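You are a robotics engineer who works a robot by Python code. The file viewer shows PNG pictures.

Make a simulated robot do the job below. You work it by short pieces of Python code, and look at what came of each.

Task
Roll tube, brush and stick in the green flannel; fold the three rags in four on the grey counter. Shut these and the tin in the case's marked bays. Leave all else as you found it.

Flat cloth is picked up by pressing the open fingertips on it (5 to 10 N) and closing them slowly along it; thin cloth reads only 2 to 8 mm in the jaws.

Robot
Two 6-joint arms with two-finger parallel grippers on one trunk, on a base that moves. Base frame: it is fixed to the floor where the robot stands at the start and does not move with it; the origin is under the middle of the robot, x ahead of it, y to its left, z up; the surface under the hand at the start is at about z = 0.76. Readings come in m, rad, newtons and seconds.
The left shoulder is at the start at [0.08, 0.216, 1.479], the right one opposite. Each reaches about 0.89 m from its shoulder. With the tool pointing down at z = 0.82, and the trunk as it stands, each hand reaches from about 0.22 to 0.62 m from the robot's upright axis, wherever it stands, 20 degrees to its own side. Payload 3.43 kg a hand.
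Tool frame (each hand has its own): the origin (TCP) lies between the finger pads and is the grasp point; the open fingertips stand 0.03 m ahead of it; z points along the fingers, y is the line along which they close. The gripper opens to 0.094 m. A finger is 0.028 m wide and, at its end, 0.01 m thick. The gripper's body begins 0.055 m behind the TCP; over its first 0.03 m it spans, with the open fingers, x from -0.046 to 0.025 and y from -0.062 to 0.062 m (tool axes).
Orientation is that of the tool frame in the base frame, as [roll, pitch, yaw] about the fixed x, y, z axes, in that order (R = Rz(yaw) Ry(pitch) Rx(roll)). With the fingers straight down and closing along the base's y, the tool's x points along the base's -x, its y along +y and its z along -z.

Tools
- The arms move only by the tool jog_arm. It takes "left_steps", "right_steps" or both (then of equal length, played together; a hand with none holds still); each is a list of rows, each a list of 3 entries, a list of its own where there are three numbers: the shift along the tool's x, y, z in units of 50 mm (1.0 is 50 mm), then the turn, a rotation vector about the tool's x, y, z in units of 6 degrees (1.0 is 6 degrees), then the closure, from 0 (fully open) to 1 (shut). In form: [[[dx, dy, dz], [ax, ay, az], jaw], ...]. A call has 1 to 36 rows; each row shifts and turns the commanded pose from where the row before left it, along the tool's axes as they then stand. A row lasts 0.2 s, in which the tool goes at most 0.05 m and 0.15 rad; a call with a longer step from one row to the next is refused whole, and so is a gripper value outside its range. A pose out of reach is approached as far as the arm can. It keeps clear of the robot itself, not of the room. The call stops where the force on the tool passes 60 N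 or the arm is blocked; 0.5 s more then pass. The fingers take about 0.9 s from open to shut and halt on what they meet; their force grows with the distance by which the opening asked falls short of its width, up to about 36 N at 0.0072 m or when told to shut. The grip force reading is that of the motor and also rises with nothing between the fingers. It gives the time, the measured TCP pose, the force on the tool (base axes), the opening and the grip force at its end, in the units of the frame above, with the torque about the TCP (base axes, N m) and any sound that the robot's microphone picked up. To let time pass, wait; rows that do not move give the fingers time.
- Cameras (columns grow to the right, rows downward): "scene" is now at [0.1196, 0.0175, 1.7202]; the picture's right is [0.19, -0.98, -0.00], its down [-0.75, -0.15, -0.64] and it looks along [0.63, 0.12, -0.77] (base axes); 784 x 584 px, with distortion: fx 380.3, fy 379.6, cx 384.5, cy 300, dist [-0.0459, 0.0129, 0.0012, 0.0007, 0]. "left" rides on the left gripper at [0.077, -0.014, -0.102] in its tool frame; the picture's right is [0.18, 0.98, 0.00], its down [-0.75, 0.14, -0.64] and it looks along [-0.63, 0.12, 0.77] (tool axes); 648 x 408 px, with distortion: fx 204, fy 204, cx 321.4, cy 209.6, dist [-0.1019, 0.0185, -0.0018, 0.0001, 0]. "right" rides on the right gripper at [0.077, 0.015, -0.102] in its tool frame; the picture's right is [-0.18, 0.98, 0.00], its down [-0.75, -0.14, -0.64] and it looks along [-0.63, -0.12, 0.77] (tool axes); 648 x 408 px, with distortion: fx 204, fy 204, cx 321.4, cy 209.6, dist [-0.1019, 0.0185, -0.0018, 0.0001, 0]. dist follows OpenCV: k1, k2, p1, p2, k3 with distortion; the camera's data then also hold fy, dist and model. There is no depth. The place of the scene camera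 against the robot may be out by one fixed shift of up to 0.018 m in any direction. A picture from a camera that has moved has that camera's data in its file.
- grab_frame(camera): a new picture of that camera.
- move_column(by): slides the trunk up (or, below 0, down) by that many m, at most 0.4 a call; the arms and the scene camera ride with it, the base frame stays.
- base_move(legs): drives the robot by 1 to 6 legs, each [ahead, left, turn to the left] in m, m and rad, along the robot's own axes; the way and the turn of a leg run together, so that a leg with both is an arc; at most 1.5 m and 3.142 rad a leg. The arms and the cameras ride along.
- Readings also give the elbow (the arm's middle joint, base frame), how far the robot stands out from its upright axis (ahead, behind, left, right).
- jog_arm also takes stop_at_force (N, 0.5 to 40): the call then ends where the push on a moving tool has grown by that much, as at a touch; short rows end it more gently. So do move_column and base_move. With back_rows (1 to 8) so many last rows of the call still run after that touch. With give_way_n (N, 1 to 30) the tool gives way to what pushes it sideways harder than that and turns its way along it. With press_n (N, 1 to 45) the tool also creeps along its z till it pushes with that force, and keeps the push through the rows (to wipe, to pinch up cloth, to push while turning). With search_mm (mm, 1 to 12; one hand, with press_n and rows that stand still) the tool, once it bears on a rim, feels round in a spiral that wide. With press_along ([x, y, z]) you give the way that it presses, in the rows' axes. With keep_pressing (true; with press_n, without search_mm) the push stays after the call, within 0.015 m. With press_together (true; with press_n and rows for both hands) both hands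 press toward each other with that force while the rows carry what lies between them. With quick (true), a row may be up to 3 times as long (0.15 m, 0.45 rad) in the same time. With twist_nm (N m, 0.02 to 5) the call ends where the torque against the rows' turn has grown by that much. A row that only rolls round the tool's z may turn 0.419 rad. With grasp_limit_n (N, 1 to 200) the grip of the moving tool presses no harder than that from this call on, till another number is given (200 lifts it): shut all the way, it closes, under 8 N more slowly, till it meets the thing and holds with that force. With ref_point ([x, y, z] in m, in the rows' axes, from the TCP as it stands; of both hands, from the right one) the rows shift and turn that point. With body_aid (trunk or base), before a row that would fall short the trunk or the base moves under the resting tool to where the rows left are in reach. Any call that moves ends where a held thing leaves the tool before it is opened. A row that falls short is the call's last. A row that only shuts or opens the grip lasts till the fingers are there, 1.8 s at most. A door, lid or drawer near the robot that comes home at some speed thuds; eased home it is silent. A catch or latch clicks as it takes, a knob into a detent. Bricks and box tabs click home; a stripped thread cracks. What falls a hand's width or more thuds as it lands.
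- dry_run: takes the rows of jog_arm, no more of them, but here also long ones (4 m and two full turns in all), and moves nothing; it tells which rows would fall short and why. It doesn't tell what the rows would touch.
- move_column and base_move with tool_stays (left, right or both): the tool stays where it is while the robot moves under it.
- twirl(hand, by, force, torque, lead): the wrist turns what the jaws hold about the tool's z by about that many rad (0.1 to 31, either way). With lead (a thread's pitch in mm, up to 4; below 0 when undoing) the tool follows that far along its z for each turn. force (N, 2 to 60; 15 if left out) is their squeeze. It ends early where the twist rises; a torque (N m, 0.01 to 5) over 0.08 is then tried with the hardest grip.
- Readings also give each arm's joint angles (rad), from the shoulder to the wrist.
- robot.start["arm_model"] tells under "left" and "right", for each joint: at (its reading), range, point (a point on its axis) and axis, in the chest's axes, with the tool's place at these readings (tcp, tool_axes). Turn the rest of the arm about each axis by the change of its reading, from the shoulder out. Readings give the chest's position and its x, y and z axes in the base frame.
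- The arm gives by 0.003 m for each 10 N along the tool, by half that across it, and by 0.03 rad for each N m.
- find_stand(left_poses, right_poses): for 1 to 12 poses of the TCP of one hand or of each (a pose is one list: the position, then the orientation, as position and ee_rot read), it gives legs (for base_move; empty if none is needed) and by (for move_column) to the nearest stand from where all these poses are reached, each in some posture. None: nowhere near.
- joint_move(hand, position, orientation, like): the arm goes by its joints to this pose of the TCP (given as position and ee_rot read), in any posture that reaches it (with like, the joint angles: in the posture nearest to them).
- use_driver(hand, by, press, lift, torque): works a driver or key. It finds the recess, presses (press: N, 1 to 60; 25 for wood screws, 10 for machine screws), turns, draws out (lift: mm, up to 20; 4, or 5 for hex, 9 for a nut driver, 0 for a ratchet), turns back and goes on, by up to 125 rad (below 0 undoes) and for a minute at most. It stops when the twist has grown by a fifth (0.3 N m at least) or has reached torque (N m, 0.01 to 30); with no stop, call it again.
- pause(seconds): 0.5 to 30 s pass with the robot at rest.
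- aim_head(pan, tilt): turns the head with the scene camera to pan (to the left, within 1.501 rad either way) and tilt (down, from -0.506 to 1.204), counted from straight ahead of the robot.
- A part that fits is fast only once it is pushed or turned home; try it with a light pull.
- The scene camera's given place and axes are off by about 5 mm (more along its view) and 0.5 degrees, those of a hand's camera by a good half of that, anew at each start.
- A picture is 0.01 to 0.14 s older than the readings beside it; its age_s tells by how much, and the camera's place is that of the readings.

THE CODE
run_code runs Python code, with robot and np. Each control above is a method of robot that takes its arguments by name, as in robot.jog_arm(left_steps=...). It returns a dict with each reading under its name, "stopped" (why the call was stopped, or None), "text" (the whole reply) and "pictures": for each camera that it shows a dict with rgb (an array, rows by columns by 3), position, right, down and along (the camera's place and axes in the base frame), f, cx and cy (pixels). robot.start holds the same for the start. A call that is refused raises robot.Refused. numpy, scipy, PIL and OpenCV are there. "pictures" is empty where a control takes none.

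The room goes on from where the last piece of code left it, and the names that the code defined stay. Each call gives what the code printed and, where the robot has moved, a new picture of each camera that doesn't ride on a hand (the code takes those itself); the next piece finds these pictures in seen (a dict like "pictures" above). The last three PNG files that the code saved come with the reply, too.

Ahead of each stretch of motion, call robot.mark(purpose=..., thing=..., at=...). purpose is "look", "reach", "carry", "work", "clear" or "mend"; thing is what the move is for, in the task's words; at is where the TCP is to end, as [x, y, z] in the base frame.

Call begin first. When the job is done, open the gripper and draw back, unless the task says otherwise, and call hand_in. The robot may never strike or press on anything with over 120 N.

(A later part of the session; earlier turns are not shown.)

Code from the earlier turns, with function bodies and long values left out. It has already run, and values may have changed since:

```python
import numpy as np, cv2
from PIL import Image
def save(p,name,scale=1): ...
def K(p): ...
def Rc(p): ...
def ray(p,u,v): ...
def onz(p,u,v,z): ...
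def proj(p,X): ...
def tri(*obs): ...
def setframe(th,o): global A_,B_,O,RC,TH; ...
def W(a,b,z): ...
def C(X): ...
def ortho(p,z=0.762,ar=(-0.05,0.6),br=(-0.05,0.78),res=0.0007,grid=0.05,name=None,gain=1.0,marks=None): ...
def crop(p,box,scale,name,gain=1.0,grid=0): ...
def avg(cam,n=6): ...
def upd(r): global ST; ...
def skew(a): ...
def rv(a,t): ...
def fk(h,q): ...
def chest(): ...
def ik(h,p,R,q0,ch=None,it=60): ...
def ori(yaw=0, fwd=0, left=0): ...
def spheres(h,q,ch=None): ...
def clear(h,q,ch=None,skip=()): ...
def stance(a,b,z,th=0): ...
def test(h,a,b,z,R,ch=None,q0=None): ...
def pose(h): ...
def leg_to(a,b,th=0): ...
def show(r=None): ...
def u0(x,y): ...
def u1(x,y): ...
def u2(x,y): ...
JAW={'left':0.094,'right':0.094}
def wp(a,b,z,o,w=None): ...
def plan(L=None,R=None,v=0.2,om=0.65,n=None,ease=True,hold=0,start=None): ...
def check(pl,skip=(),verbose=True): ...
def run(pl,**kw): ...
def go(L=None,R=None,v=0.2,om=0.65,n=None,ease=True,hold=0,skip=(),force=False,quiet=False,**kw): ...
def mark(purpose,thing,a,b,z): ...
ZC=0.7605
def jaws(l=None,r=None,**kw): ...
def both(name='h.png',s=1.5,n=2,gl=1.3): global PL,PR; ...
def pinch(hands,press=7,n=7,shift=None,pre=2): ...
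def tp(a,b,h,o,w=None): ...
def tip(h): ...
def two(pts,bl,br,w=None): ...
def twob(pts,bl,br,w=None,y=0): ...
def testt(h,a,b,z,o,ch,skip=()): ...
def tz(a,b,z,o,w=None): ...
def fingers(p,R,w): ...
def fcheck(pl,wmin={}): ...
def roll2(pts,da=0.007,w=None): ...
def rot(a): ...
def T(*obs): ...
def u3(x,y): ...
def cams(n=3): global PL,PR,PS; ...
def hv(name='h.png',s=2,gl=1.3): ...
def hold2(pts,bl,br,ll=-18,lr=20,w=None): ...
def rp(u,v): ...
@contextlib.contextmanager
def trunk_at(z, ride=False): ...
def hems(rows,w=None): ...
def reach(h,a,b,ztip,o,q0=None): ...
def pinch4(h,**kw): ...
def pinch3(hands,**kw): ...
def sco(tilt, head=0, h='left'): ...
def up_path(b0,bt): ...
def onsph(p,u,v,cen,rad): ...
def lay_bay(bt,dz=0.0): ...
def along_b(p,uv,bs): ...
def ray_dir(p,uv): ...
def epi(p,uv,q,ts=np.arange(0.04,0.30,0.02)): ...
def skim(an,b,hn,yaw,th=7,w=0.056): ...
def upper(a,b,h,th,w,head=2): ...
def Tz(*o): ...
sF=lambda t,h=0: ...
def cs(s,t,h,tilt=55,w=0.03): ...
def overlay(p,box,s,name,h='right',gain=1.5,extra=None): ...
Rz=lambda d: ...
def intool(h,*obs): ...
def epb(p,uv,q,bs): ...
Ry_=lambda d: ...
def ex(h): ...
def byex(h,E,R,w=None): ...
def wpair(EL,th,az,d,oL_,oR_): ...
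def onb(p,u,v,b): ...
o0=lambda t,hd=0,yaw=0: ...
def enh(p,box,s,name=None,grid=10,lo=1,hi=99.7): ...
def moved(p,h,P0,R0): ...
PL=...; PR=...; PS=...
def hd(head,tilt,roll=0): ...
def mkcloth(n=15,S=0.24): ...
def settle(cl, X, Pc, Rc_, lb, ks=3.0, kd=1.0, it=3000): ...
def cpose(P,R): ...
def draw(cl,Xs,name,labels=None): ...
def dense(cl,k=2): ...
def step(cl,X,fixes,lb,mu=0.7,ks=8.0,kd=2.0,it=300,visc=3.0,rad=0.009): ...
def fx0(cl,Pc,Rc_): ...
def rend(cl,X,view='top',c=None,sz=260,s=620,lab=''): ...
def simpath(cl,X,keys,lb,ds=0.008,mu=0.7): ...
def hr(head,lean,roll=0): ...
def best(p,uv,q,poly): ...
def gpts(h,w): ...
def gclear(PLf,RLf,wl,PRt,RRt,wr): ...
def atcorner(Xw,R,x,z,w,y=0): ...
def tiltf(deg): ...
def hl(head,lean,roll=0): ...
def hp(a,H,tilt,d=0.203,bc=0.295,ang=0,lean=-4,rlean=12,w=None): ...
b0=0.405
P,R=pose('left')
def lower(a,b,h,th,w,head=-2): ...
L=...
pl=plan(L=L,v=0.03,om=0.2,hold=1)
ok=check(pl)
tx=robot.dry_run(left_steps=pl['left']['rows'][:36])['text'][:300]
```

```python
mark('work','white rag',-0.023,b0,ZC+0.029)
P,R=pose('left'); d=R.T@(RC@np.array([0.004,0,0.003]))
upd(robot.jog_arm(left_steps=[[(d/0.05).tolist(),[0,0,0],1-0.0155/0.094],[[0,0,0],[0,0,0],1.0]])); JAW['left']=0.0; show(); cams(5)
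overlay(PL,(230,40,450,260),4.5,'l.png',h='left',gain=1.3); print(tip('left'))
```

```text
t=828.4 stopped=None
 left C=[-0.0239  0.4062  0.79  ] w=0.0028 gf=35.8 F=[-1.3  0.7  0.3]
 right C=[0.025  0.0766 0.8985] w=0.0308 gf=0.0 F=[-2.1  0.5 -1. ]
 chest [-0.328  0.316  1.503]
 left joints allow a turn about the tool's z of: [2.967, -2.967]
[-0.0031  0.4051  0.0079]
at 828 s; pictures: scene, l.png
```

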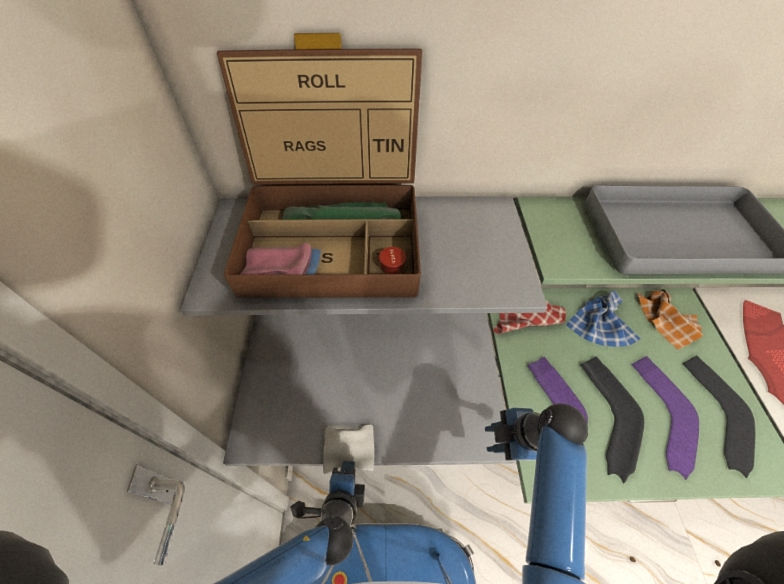

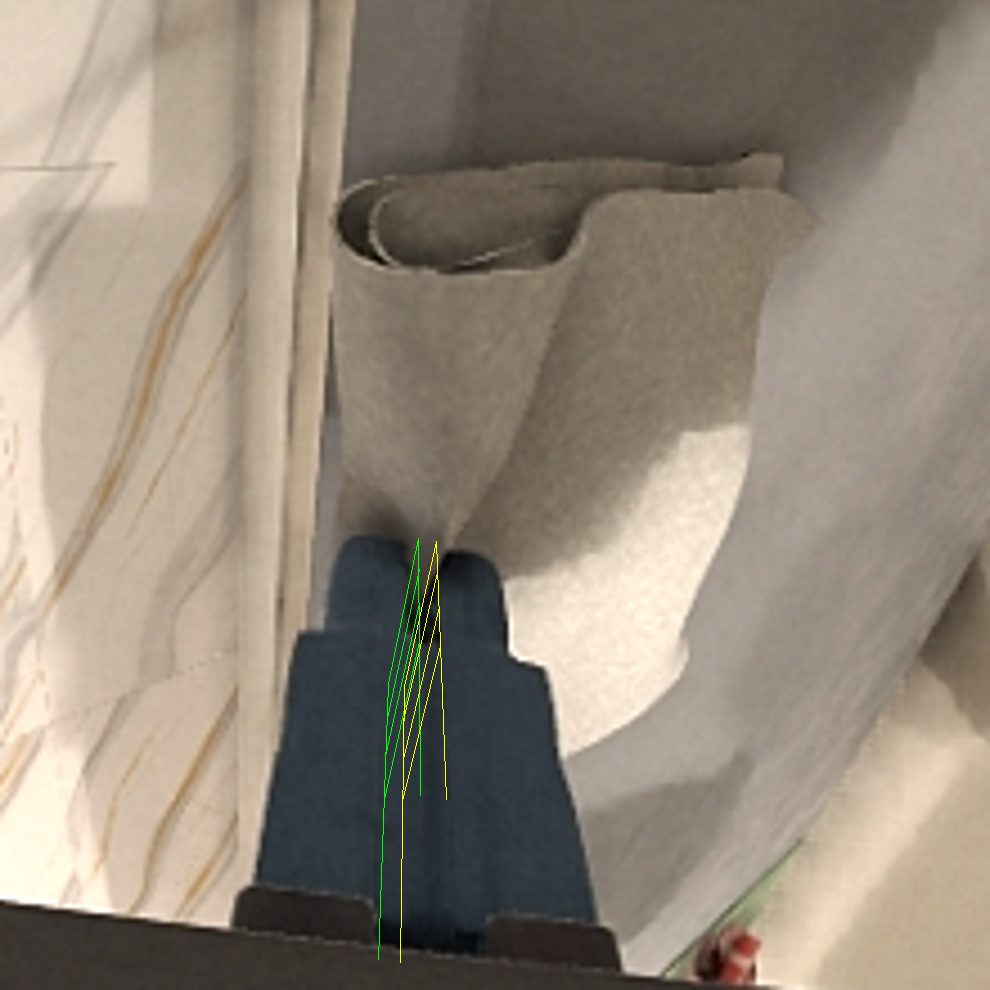

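```python
mark('mend','white rag',-0.045,b0,ZC+0.02)
pl=plan(L=[tp(-0.022,b0,0.004,sco(40,-2))],v=0.03,om=0.2,hold=1); ok=check(pl); tx=robot.dry_run(left_steps=pl['left']['rows'][:36])['text'][:300]; print(ok,tx)
if ok and 'every row' in tx:
    run(pl)
    L=[lower(-0.045,b0,-0.012,39,0.04),lower(-0.052,b0,-0.028,39,0.064)]
    pl=plan(L=L,v=0.03,om=0.2,hold=1); ok=check(pl); tx=robot.dry_run(left_steps=pl['left']['rows'][:36])['text'][:300]; print(ok,tx)
    if ok and 'every row' in tx: run(pl)
    show(); cams(5)
    overlay(PL,(230,40,450,260),4.5,'l.png',h='left',gain=1.3); ortho(PS,z=ZC+0.004,ar=(-0.12,0.2),br=(0.25,0.55),res=0.0004,name='o.png',gain=1.2)
```

```text
left rows 5 ikerr 0.0001@1 clear (0.038, 'upper-lwall', 4) dq 0.05 qend [-1.02 -0.38  1.36 -0.89 -0.76  0.01]
arm-arm (0.268, 'body', 'body', 4)
True every row is in reach
left rows 5 ikerr 0.0001@1 clear (0.036, 'upper-lwall', 1) dq 0.03 qend [-1.03 -0.36  1.31 -0.89 -0.75  0.03]
arm-arm (0.268, 'body', 'body', 0)
True every row is in reach
t=830.7 stopped=None
 left C=[-0.0455  0.4056  0.7758] w=0.0643 gf=0.0 F=[-2.4 -0.3  3.2]
 right C=[0.0251 0.0764 0.8985] w=0.0308 gf=0.0 F=[-2.2  0.6 -1.1]
 chest [-0.327  0.316  1.503]
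 left joints allow a turn about the tool's z of: [2.967, -2.967]
at 831 s; pictures: scene, l.png, o.png
```

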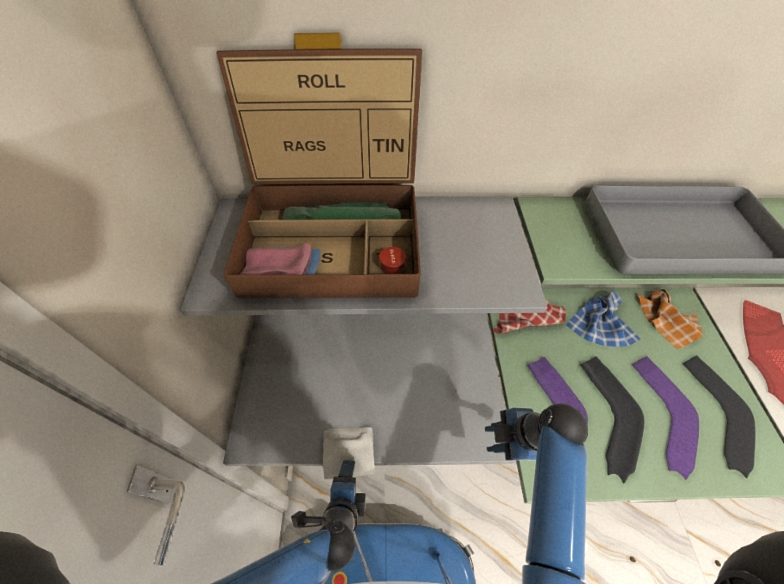

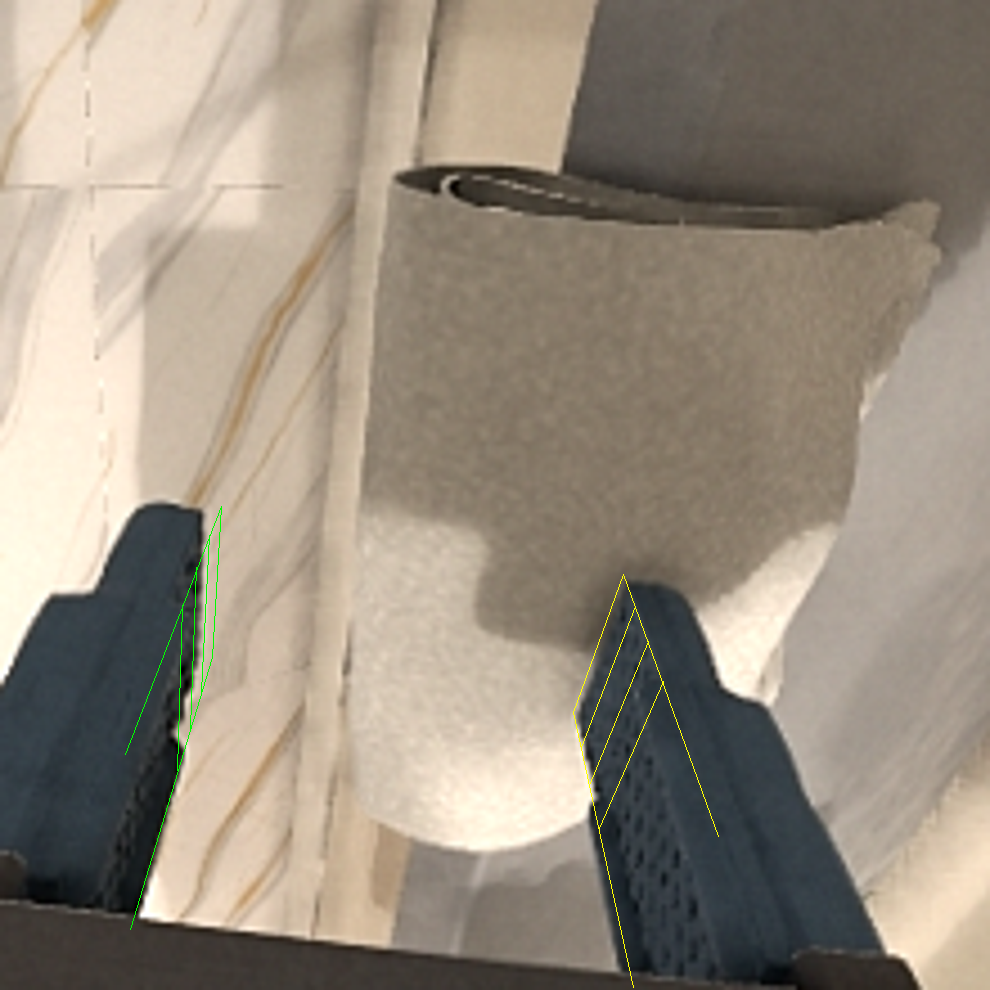

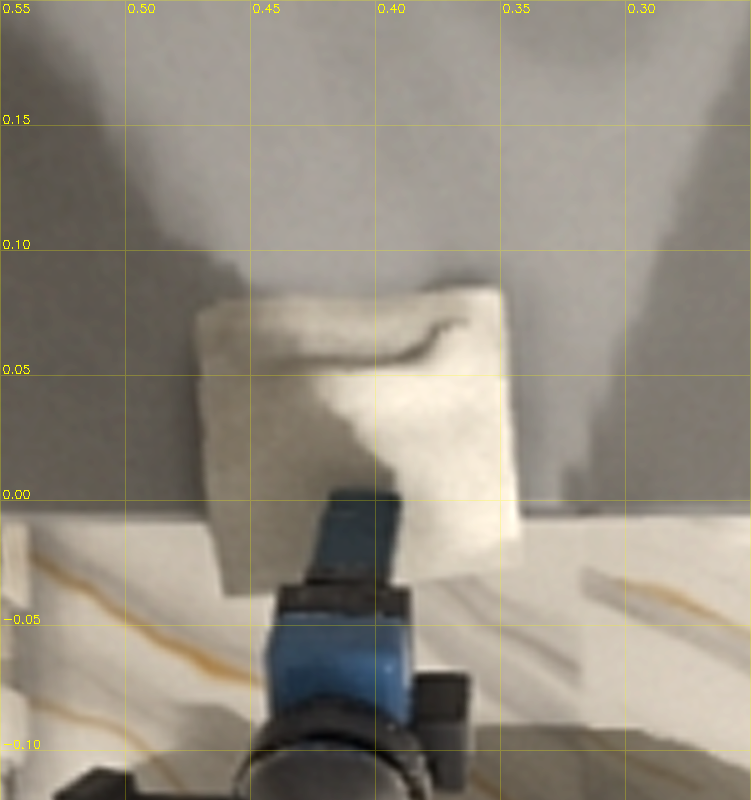

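```python
foldS=[(322,477),(335,475.5),(355,473.5),(372,471)]
enh(PS,(315,420,385,490),13,'s.png',grid=5)
for uv in((317.5,80),(313,115),(310,150),(308,185),(309,210)):
    o,d=ray(PL,*uv); row=[]
    for b in(0.46,0.44,0.42,0.40,0.38,0.36,0.345):
        X=onb(PL,*uv,b); row.append((b,X[0].round(3),X[2].round(3),proj(PS,W(X[0],X[1],X[2]+ZC))[0,1].round(1)))
    print(uv,[tuple(float(x) for x in r) for r in row if -0.045<r[2]<0.015])
```

```text
(317.5, 80) []
(313, 115) [(0.44, -0.019, -0.037, 473.2)]
(310, 150) [(0.44, -0.056, 0.011, 486.2), (0.42, -0.029, -0.022, 476.5)]
(308, 185) [(0.42, -0.056, 0.014, 486.1), (0.4, -0.037, -0.009, 479.2), (0.38, -0.018, -0.031, 472.7)]
(309, 210) [(0.4, -0.053, 0.014, 484.5), (0.38, -0.037, -0.003, 478.8), (0.36, -0.022, -0.02, 473.4), (0.345, -0.011, -0.033, 469.6)]
at 831 s; pictures: s.png
```

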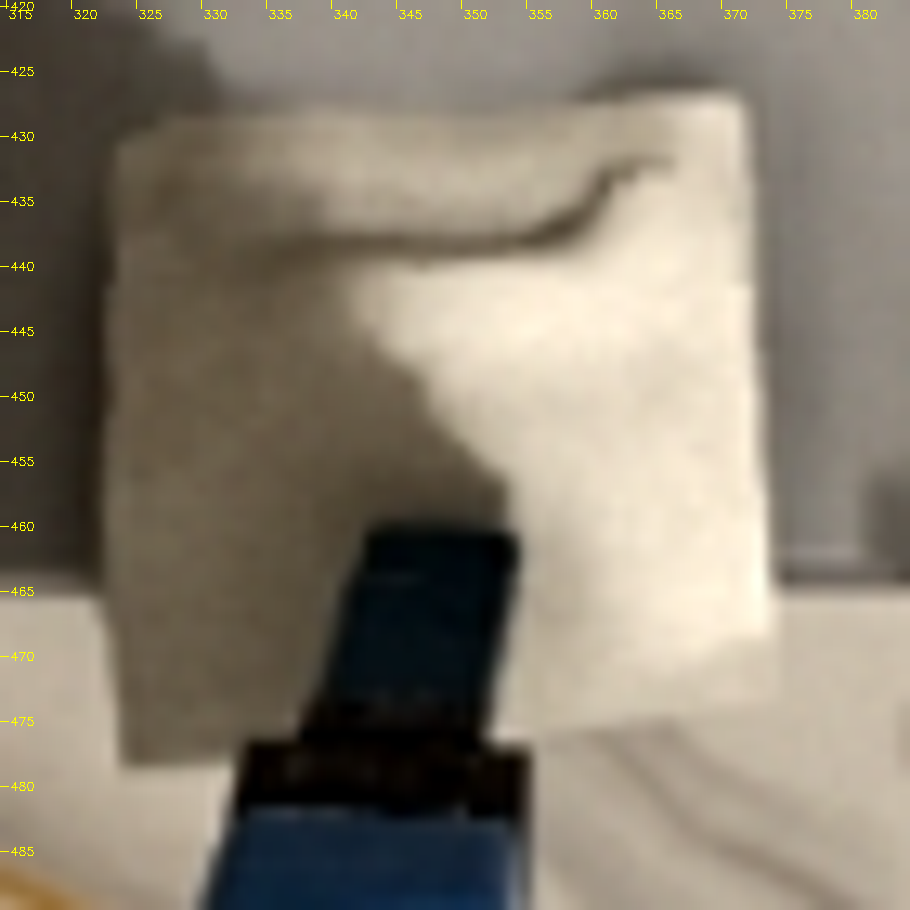

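```python
mark('reach','white rag',-0.025,b0,ZC+0.028)
L=[lower(-0.05,b0,-0.044,39,0.09,0),lower(-0.015,b0,-0.044,39,0.09,0),lower(-0.02,b0,-0.021,40,0.06,0),lower(-0.016,b0,-0.008,42,0.034,0),lower(-0.012,b0,0.001,43,0.018,0)]
pl=plan(L=L,v=0.03,om=0.2,hold=1); ok=check(pl); tx=robot.dry_run(left_steps=pl['left']['rows'][:36])['text'][:300]; print(ok,tx)
# lowest point of the upper finger and foremost point of the lower one along the plan
for P_,R_,J_ in zip(pl['left']['P'],pl['left']['R'],pl['left']['J']):
    print((C(P_+R_@[0,-J_/2,0.03])-[0,0,ZC])[[0,2]].round(3),(C(P_+R_@[0,J_/2,0.03])-[0,0,ZC])[[0,2]].round(3),end=' | ')
```

```text
left rows 16 ikerr 0.0001@3 clear (0.043, 'upper-lwall', 0) dq 0.07 qend [-1.   -0.35  1.32 -0.97 -0.77  0.08]
arm-arm (0.265, 'body', 'body', 13)
True every row is in reach
[-0.052 -0.028] [-0.002  0.012] | [-0.051 -0.033] [0.003 0.011] | [-0.051 -0.04 ] [0.013 0.011] | [-0.048 -0.044] [0.022 0.013] | [-0.041 -0.044] [0.029 0.013] | [-0.033 -0.044] [0.037 0.013] | [-0.025 -0.044] [0.045 0.013] | [-0.019 -0.044] [0.051 0.013] | [-0.015 -0.044] [0.055 0.013] | [-0.014 -0.042] [0.052 0.012] | [-0.015 -0.036] [0.045 0.013] | [-0.017 -0.028] [0.035 0.016] | [-0.02  -0.021] [0.026 0.018] | [-0.017 -0.012] [0.014 0.016] | [-0.014 -0.004] [0.005 0.014] | [-0.012  0.001] [0.001 0.013] |
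at 831 s; pictures: scene
```

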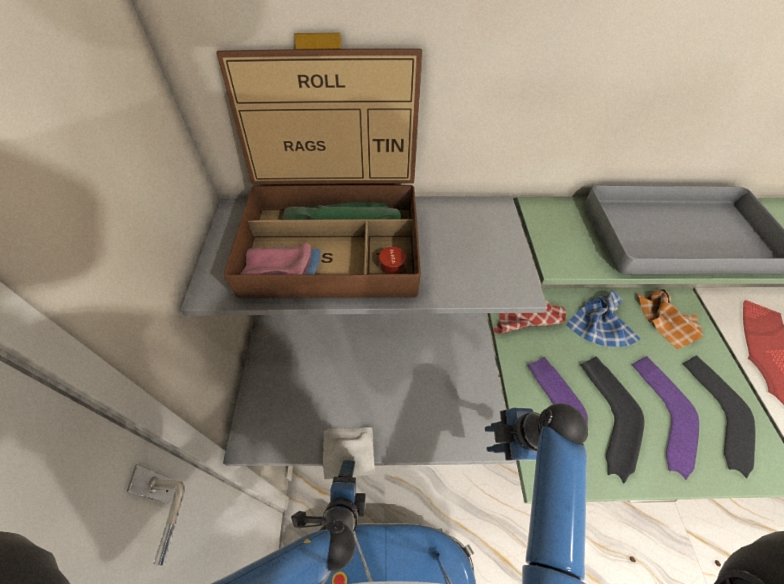

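```python
jaws(l=0.09)
L=[lower(-0.045,b0,-0.044,39,0.09,0),lower(-0.015,b0,-0.044,39,0.09,0),lower(-0.019,b0,-0.021,40,0.06,0),lower(-0.016,b0,-0.008,42,0.034,0),lower(-0.012,b0,0.001,43,0.018,0)]
go(L=L,v=0.03,om=0.2,hold=2,quiet=True); show(); cams(5)
overlay(PL,(230,40,450,260),4.5,'l.png',h='left',gain=1.3); ortho(PS,z=ZC+0.004,ar=(-0.12,0.2),br=(0.25,0.55),res=0.0004,name='o.png',gain=1.2)
```

```text
t=835.2 stopped=None
 left C=[-0.0256  0.4049  0.7899] w=0.0180 gf=0.1 F=[0.9 0.3 0.4]
 right C=[0.0251 0.0765 0.8985] w=0.0308 gf=0.0 F=[-2.2  0.6 -1. ]
 chest [-0.328  0.316  1.503]
 left joints allow a turn about the tool's z of: [2.967, -2.793]
at 835 s; pictures: scene, l.png, o.png
```

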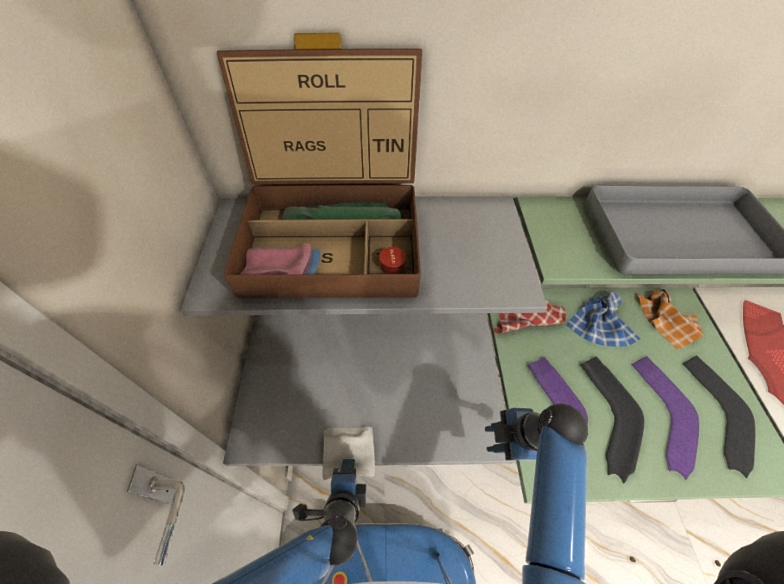

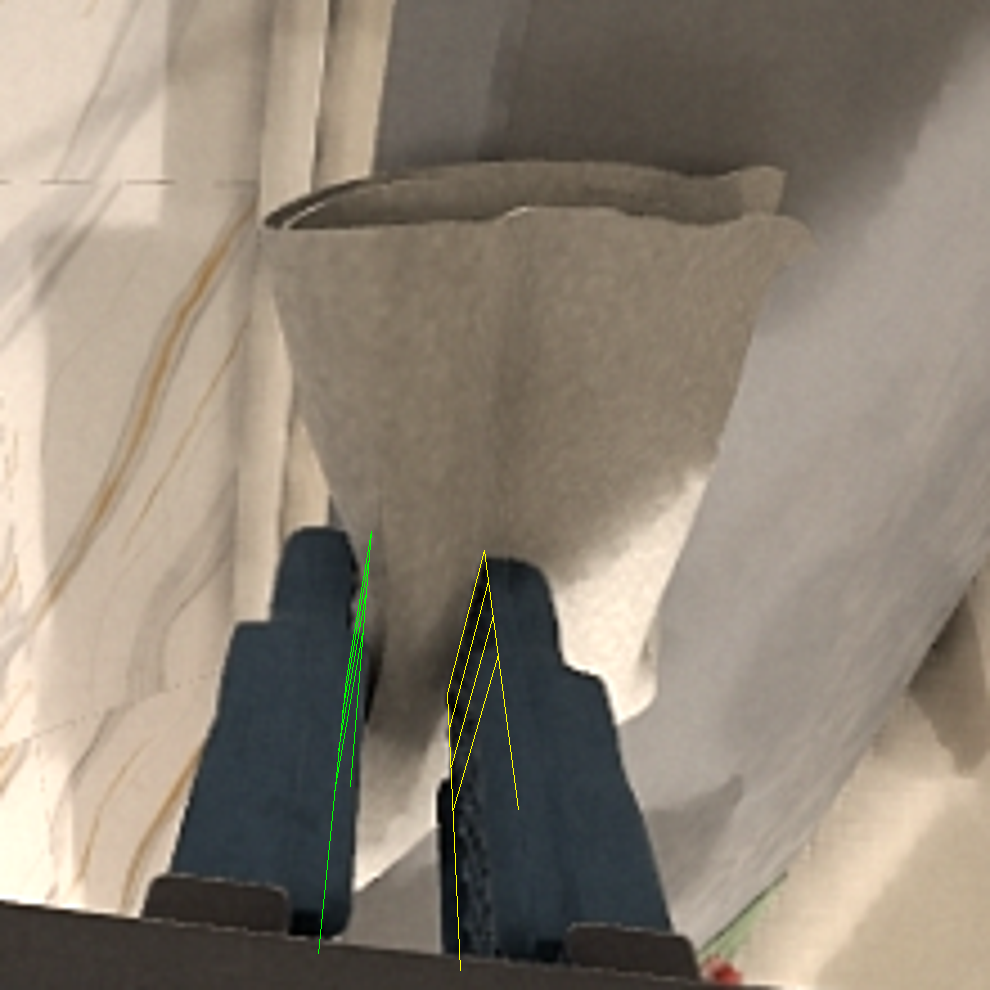

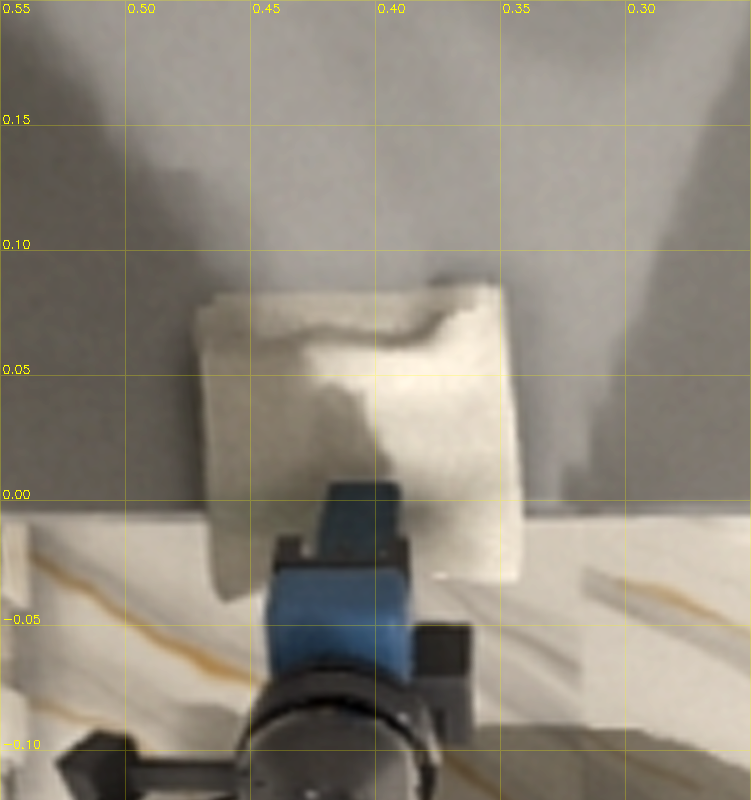

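```python
mark('work','white rag',*C(pose('left')[0]))
jaws(l=0.0); show(); cams(5); print(tip('left'))
overlay(PL,(230,40,450,260),4.5,'l.png',h='left',gain=1.3); ortho(PS,z=1.138,ar=(0.18,0.52),br=(0.22,0.64),res=0.0004,name='o.png',gain=1.2)
```

```text
t=840.4 stopped=None
 left C=[-0.0256  0.4049  0.7895] w=0.0076 gf=8.3 F=[0.8 0.2 0.5]
 right C=[0.0251 0.0765 0.8985] w=0.0308 gf=0.2 F=[-2.1  0.5 -1.1]
 chest [-0.328  0.316  1.503]
 left joints allow a turn about the tool's z of: [2.967, -2.793]
[-0.0051  0.4047  0.0071]
at 840 s; pictures: scene, l.png, o.png
```

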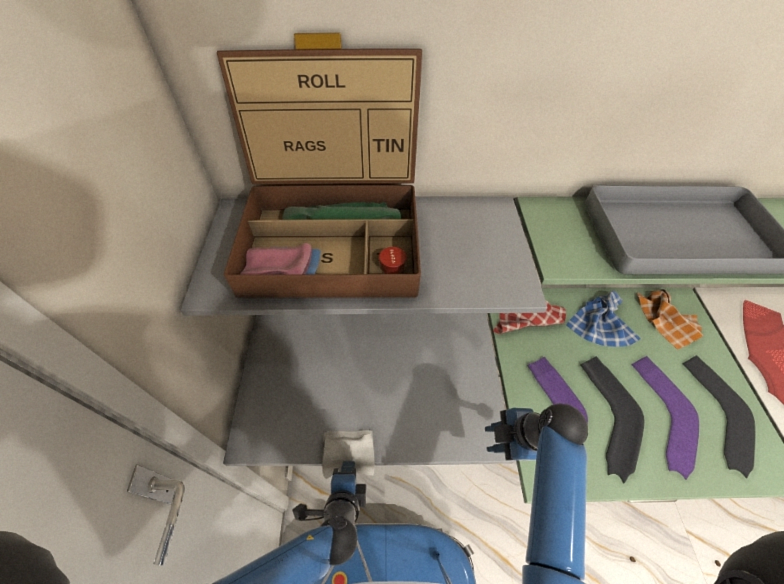

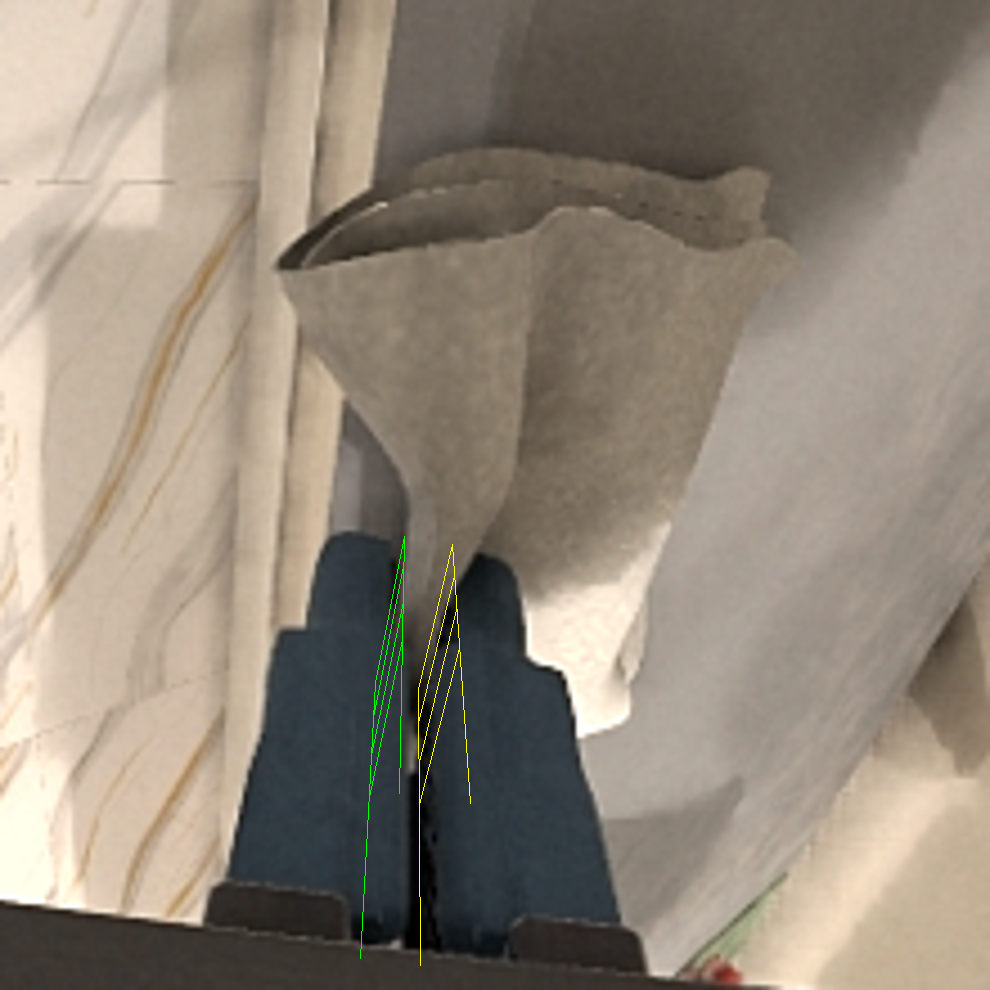

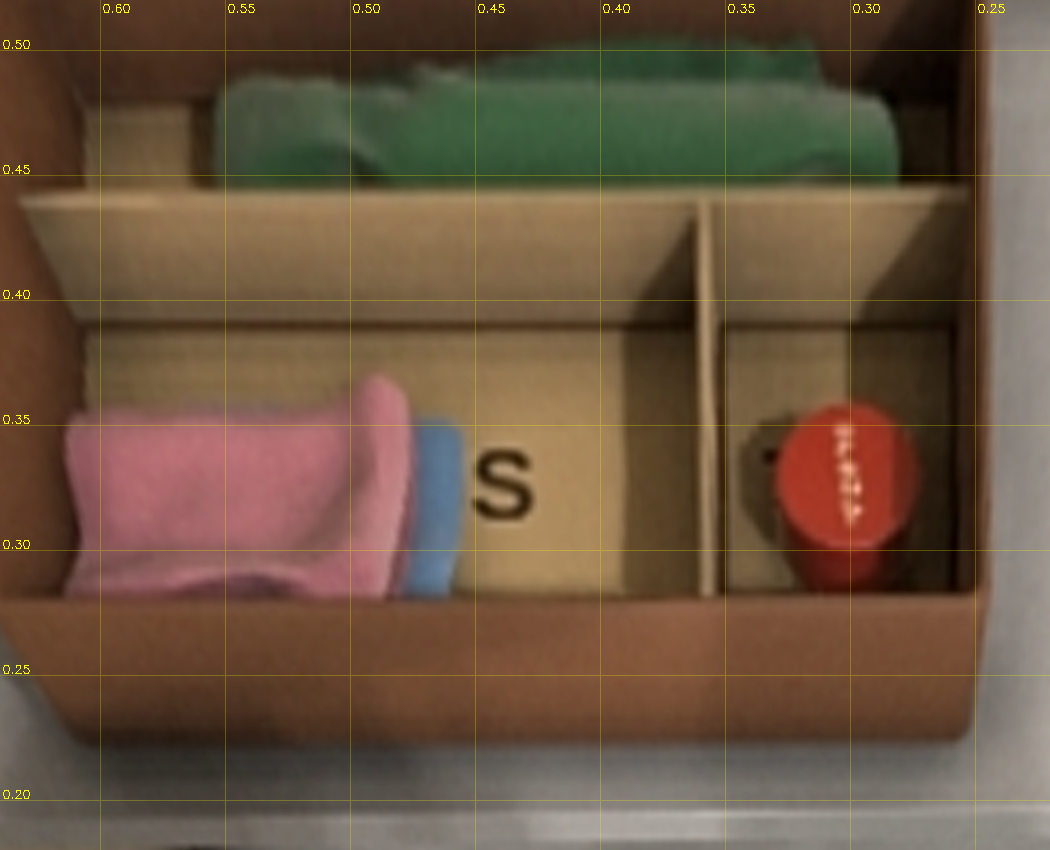

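```python
mark('reach','white rag',-0.005,0.405,ZC+0.007)
z=[0,0,0]
r=robot.jog_arm(left_steps=[[z,z,1-0.0035/0.094],[z,z,1.0],[z,z,1.0]])
upd(r); JAW['left']=0.0
print(r['text'])
```

```text
clock: 841.6
left_position: [0.5535, 0.1497, 0.7899]
left_ee_rot: [2.388, 0.004, 0.983]
left_ft_force: [-1.2, -0.7, 2.5]
left_mean force: [-0.69, -0.53, 1.87]
left_ft_torque: [0.18, 0.09, 0.48]
left_gripper_width: 0.0062
left_grip_force: 24.9
left_joint angles: [-0.997, -0.353, 0.0, 1.321, -0.974, -0.759, 0.084]
left_elbow: [0.438, 0.469, 1.15]
right_position: [0.416, -0.1527, 0.8985]
right_ee_rot: [-2.956, 0.271, -2.098]
right_ft_force: [-1.5, 1.6, -1.0]
right_mean force: [-1.51, 1.62, -1.02]
right_ft_torque: [-0.09, -0.26, -0.09]
right_gripper_width: 0.0308
right_grip_force: 0.0
right_joint angles: [0.328, -0.281, 0.0, 1.806, 0.321, -1.454, -1.951]
right_elbow: [0.162, 0.068, 1.144]
left joints allow a turn about the tool's z of: [2.967, -2.793]
trunk travel left (down, up): [-0.834, 0.006]
robot x, y, heading: [0.2553, 0.2415, -0.581]
stands out: [0.39, 0.4, 0.38, 0.37]
chest position: [0.2529, 0.2412, 1.5027]
chest axes: [[0.8372, -0.547, -0.0001], [0.547, 0.8372, 0.0], [0.0001, 0.0, 1.0]]
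head pan, tilt: [-0.002, 0.951]
at 842 s; pictures: scene
```

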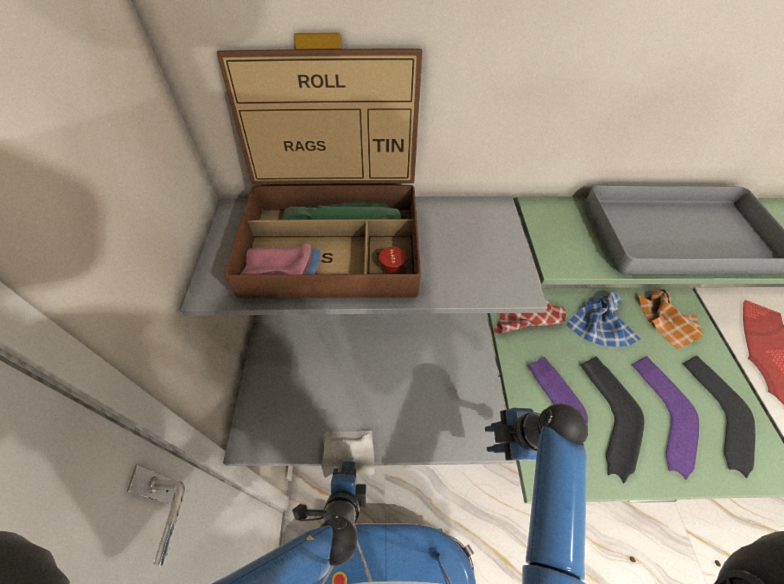

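```python
cams(3)
print(tip('left'))
Image.fromarray(PL['rgb']).resize((1296,816),Image.LANCZOS).save('l.png')
Image.fromarray(PR['rgb']).resize((1296,816),Image.LANCZOS).save('r.png')
im=PS['rgb'][400:520,290:410]; Image.fromarray(im).resize((840,840),Image.LANCZOS).save('s.png')
```

```text
[-0.0055  0.4046  0.0075]
at 842 s; pictures: l.png, r.png, s.png
```

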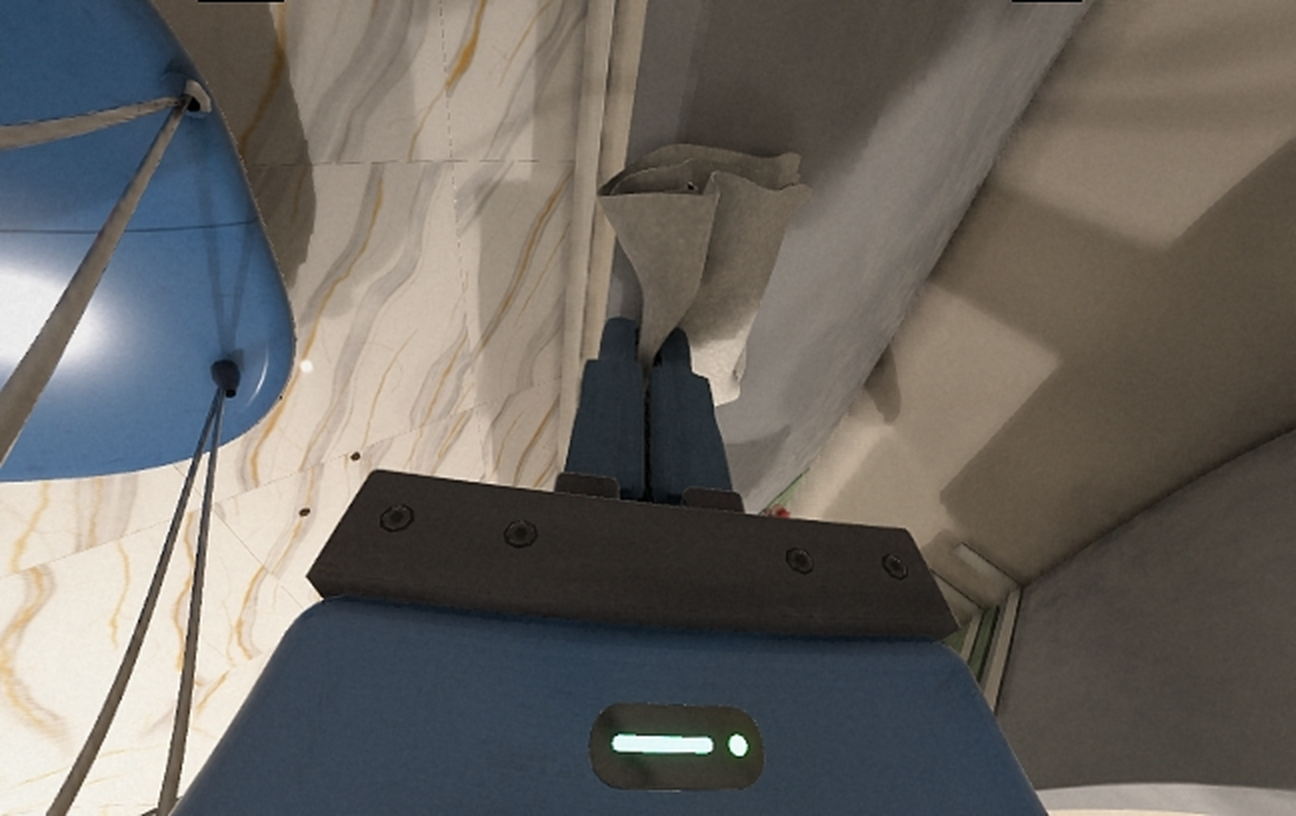

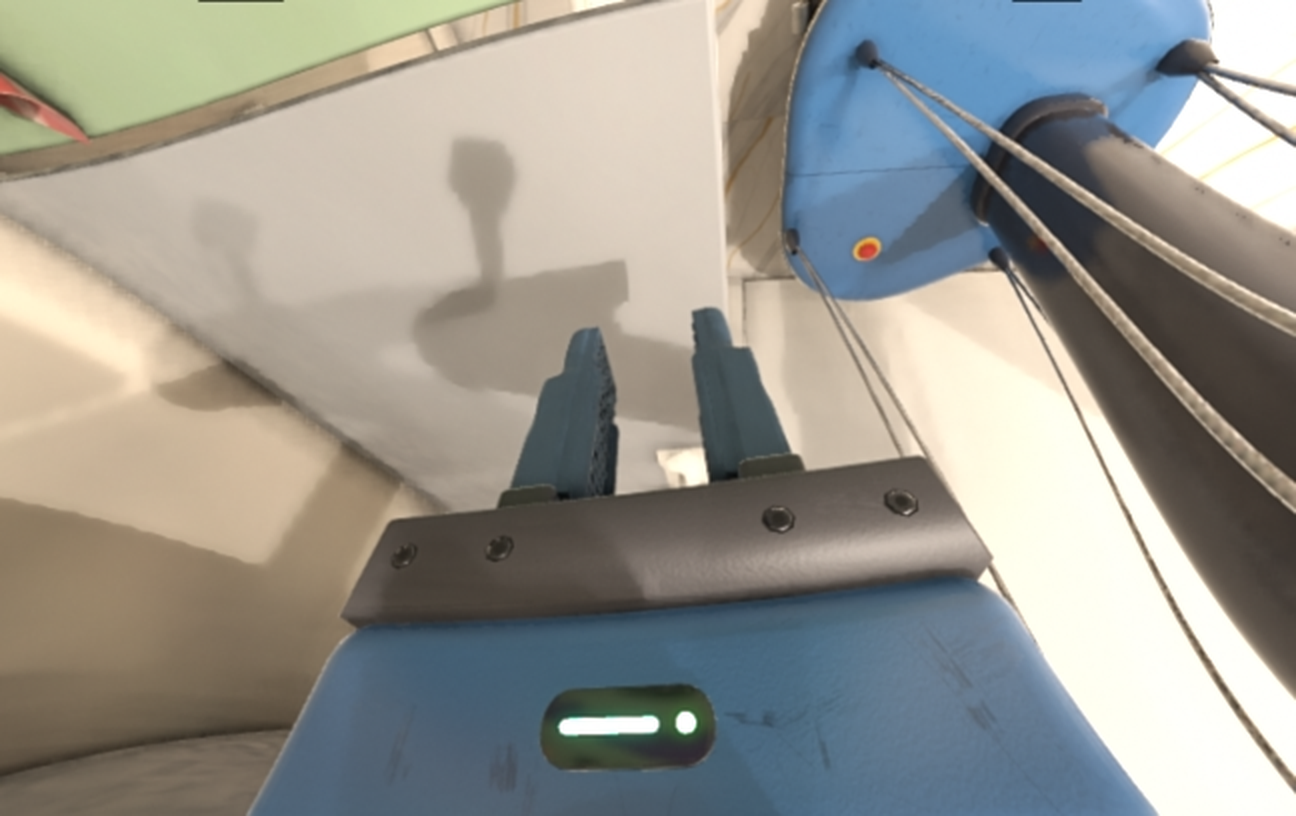

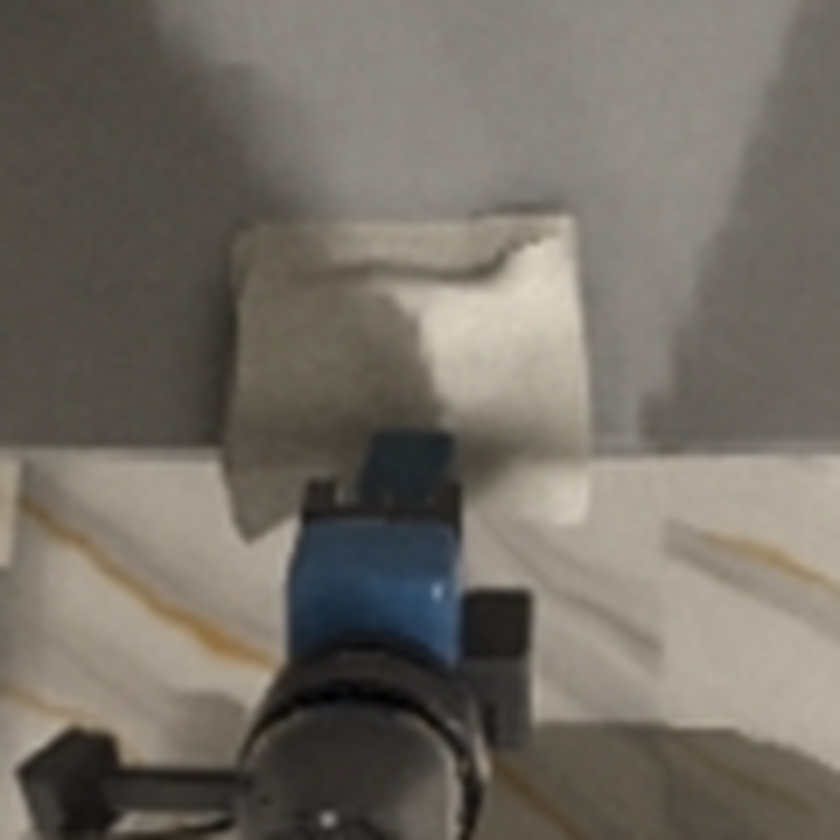

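```python
r=robot.pause(seconds=0.5); upd(r); show()
b0=0.405
L=[tz(0.010,b0,0.80,sco(40,0)),tz(0.065,b0-0.008,0.90,sco(28,0)),tz(0.108,0.375,1.08,sco(34,-3))]
pl=plan(L=L,v=0.16)
print(check(pl,skip=('counter',)))
print(robot.dry_run(left_steps=pl['left']['rows'])['text'])
print([round(x[2],3) for x in pl['left']['rows']])
```

```text
t=842.1 stopped=None
 left C=[-0.026   0.4049  0.7898] w=0.0062 gf=24.7 F=[-0.7 -1.3  2.5]
 right C=[0.025  0.0765 0.8985] w=0.0308 gf=0.0 F=[-2.1  0.5 -1. ]
 chest [-0.328  0.316  1.503]
left rows 12 ikerr 0.0001@4 clear (0.045, 'upper-lwall', 1) dq 0.27 qend [-0.59 -0.15  2.28 -0.29 -1.6  -1.12]
arm-arm (0.246, 'body', 'body', 7)
True
every row is in reach
[1.0, 1.0, 1.0, 1.0, 1.0, 1.0, 1.0, 1.0, 1.0, 1.0, 1.0, 1.0]
at 842 s; pictures: scene
```

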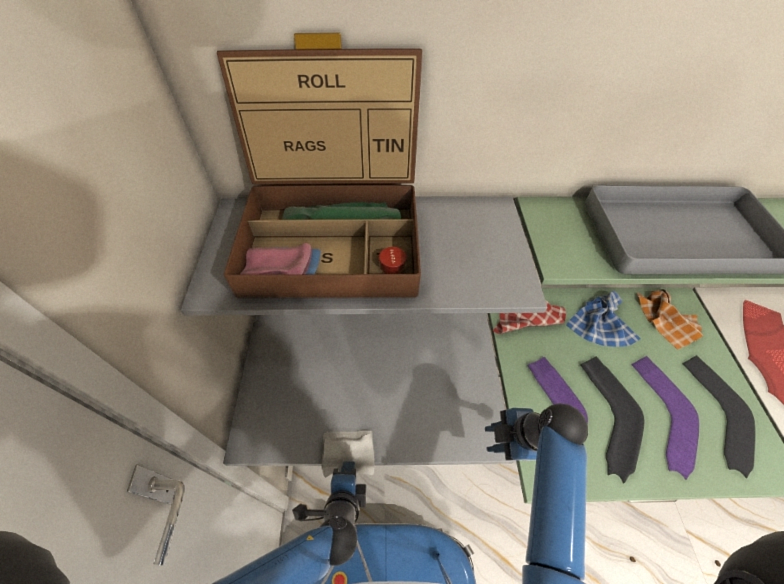

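```python
mark('carry','white rag',0.30,0.42,1.19)
r=run(pl); show()
cams(3)
Image.fromarray(PL['rgb']).resize((1296,816),Image.LANCZOS).save('l.png')
uv=proj(PS,pose('left')[0][None])[0]; print(uv)
u,v=int(uv[0]),int(uv[1])
im=PS['rgb'][max(v-70,0):v+70,u-70:u+70]; Image.fromarray(im).resize((840,840),Image.LANCZOS).save('s.png')
Image.fromarray(PR['rgb']).resize((1296,816),Image.LANCZOS).save('r.png')
```

```text
t=844.9 stopped=None
 left C=[0.0908 0.3747 1.1051] w=0.0060 gf=24.9 F=[-1.9  0.8  0.3]
 right C=[0.0251 0.0765 0.8985] w=0.0308 gf=0.1 F=[-2.1  0.5 -1. ]
 chest [-0.328  0.316  1.503]
 left joints allow a turn about the tool's z of: [1.745, -4.014]
[352.66476003 366.29692378]
at 845 s; pictures: scene, l.png, s.png, r.png
```

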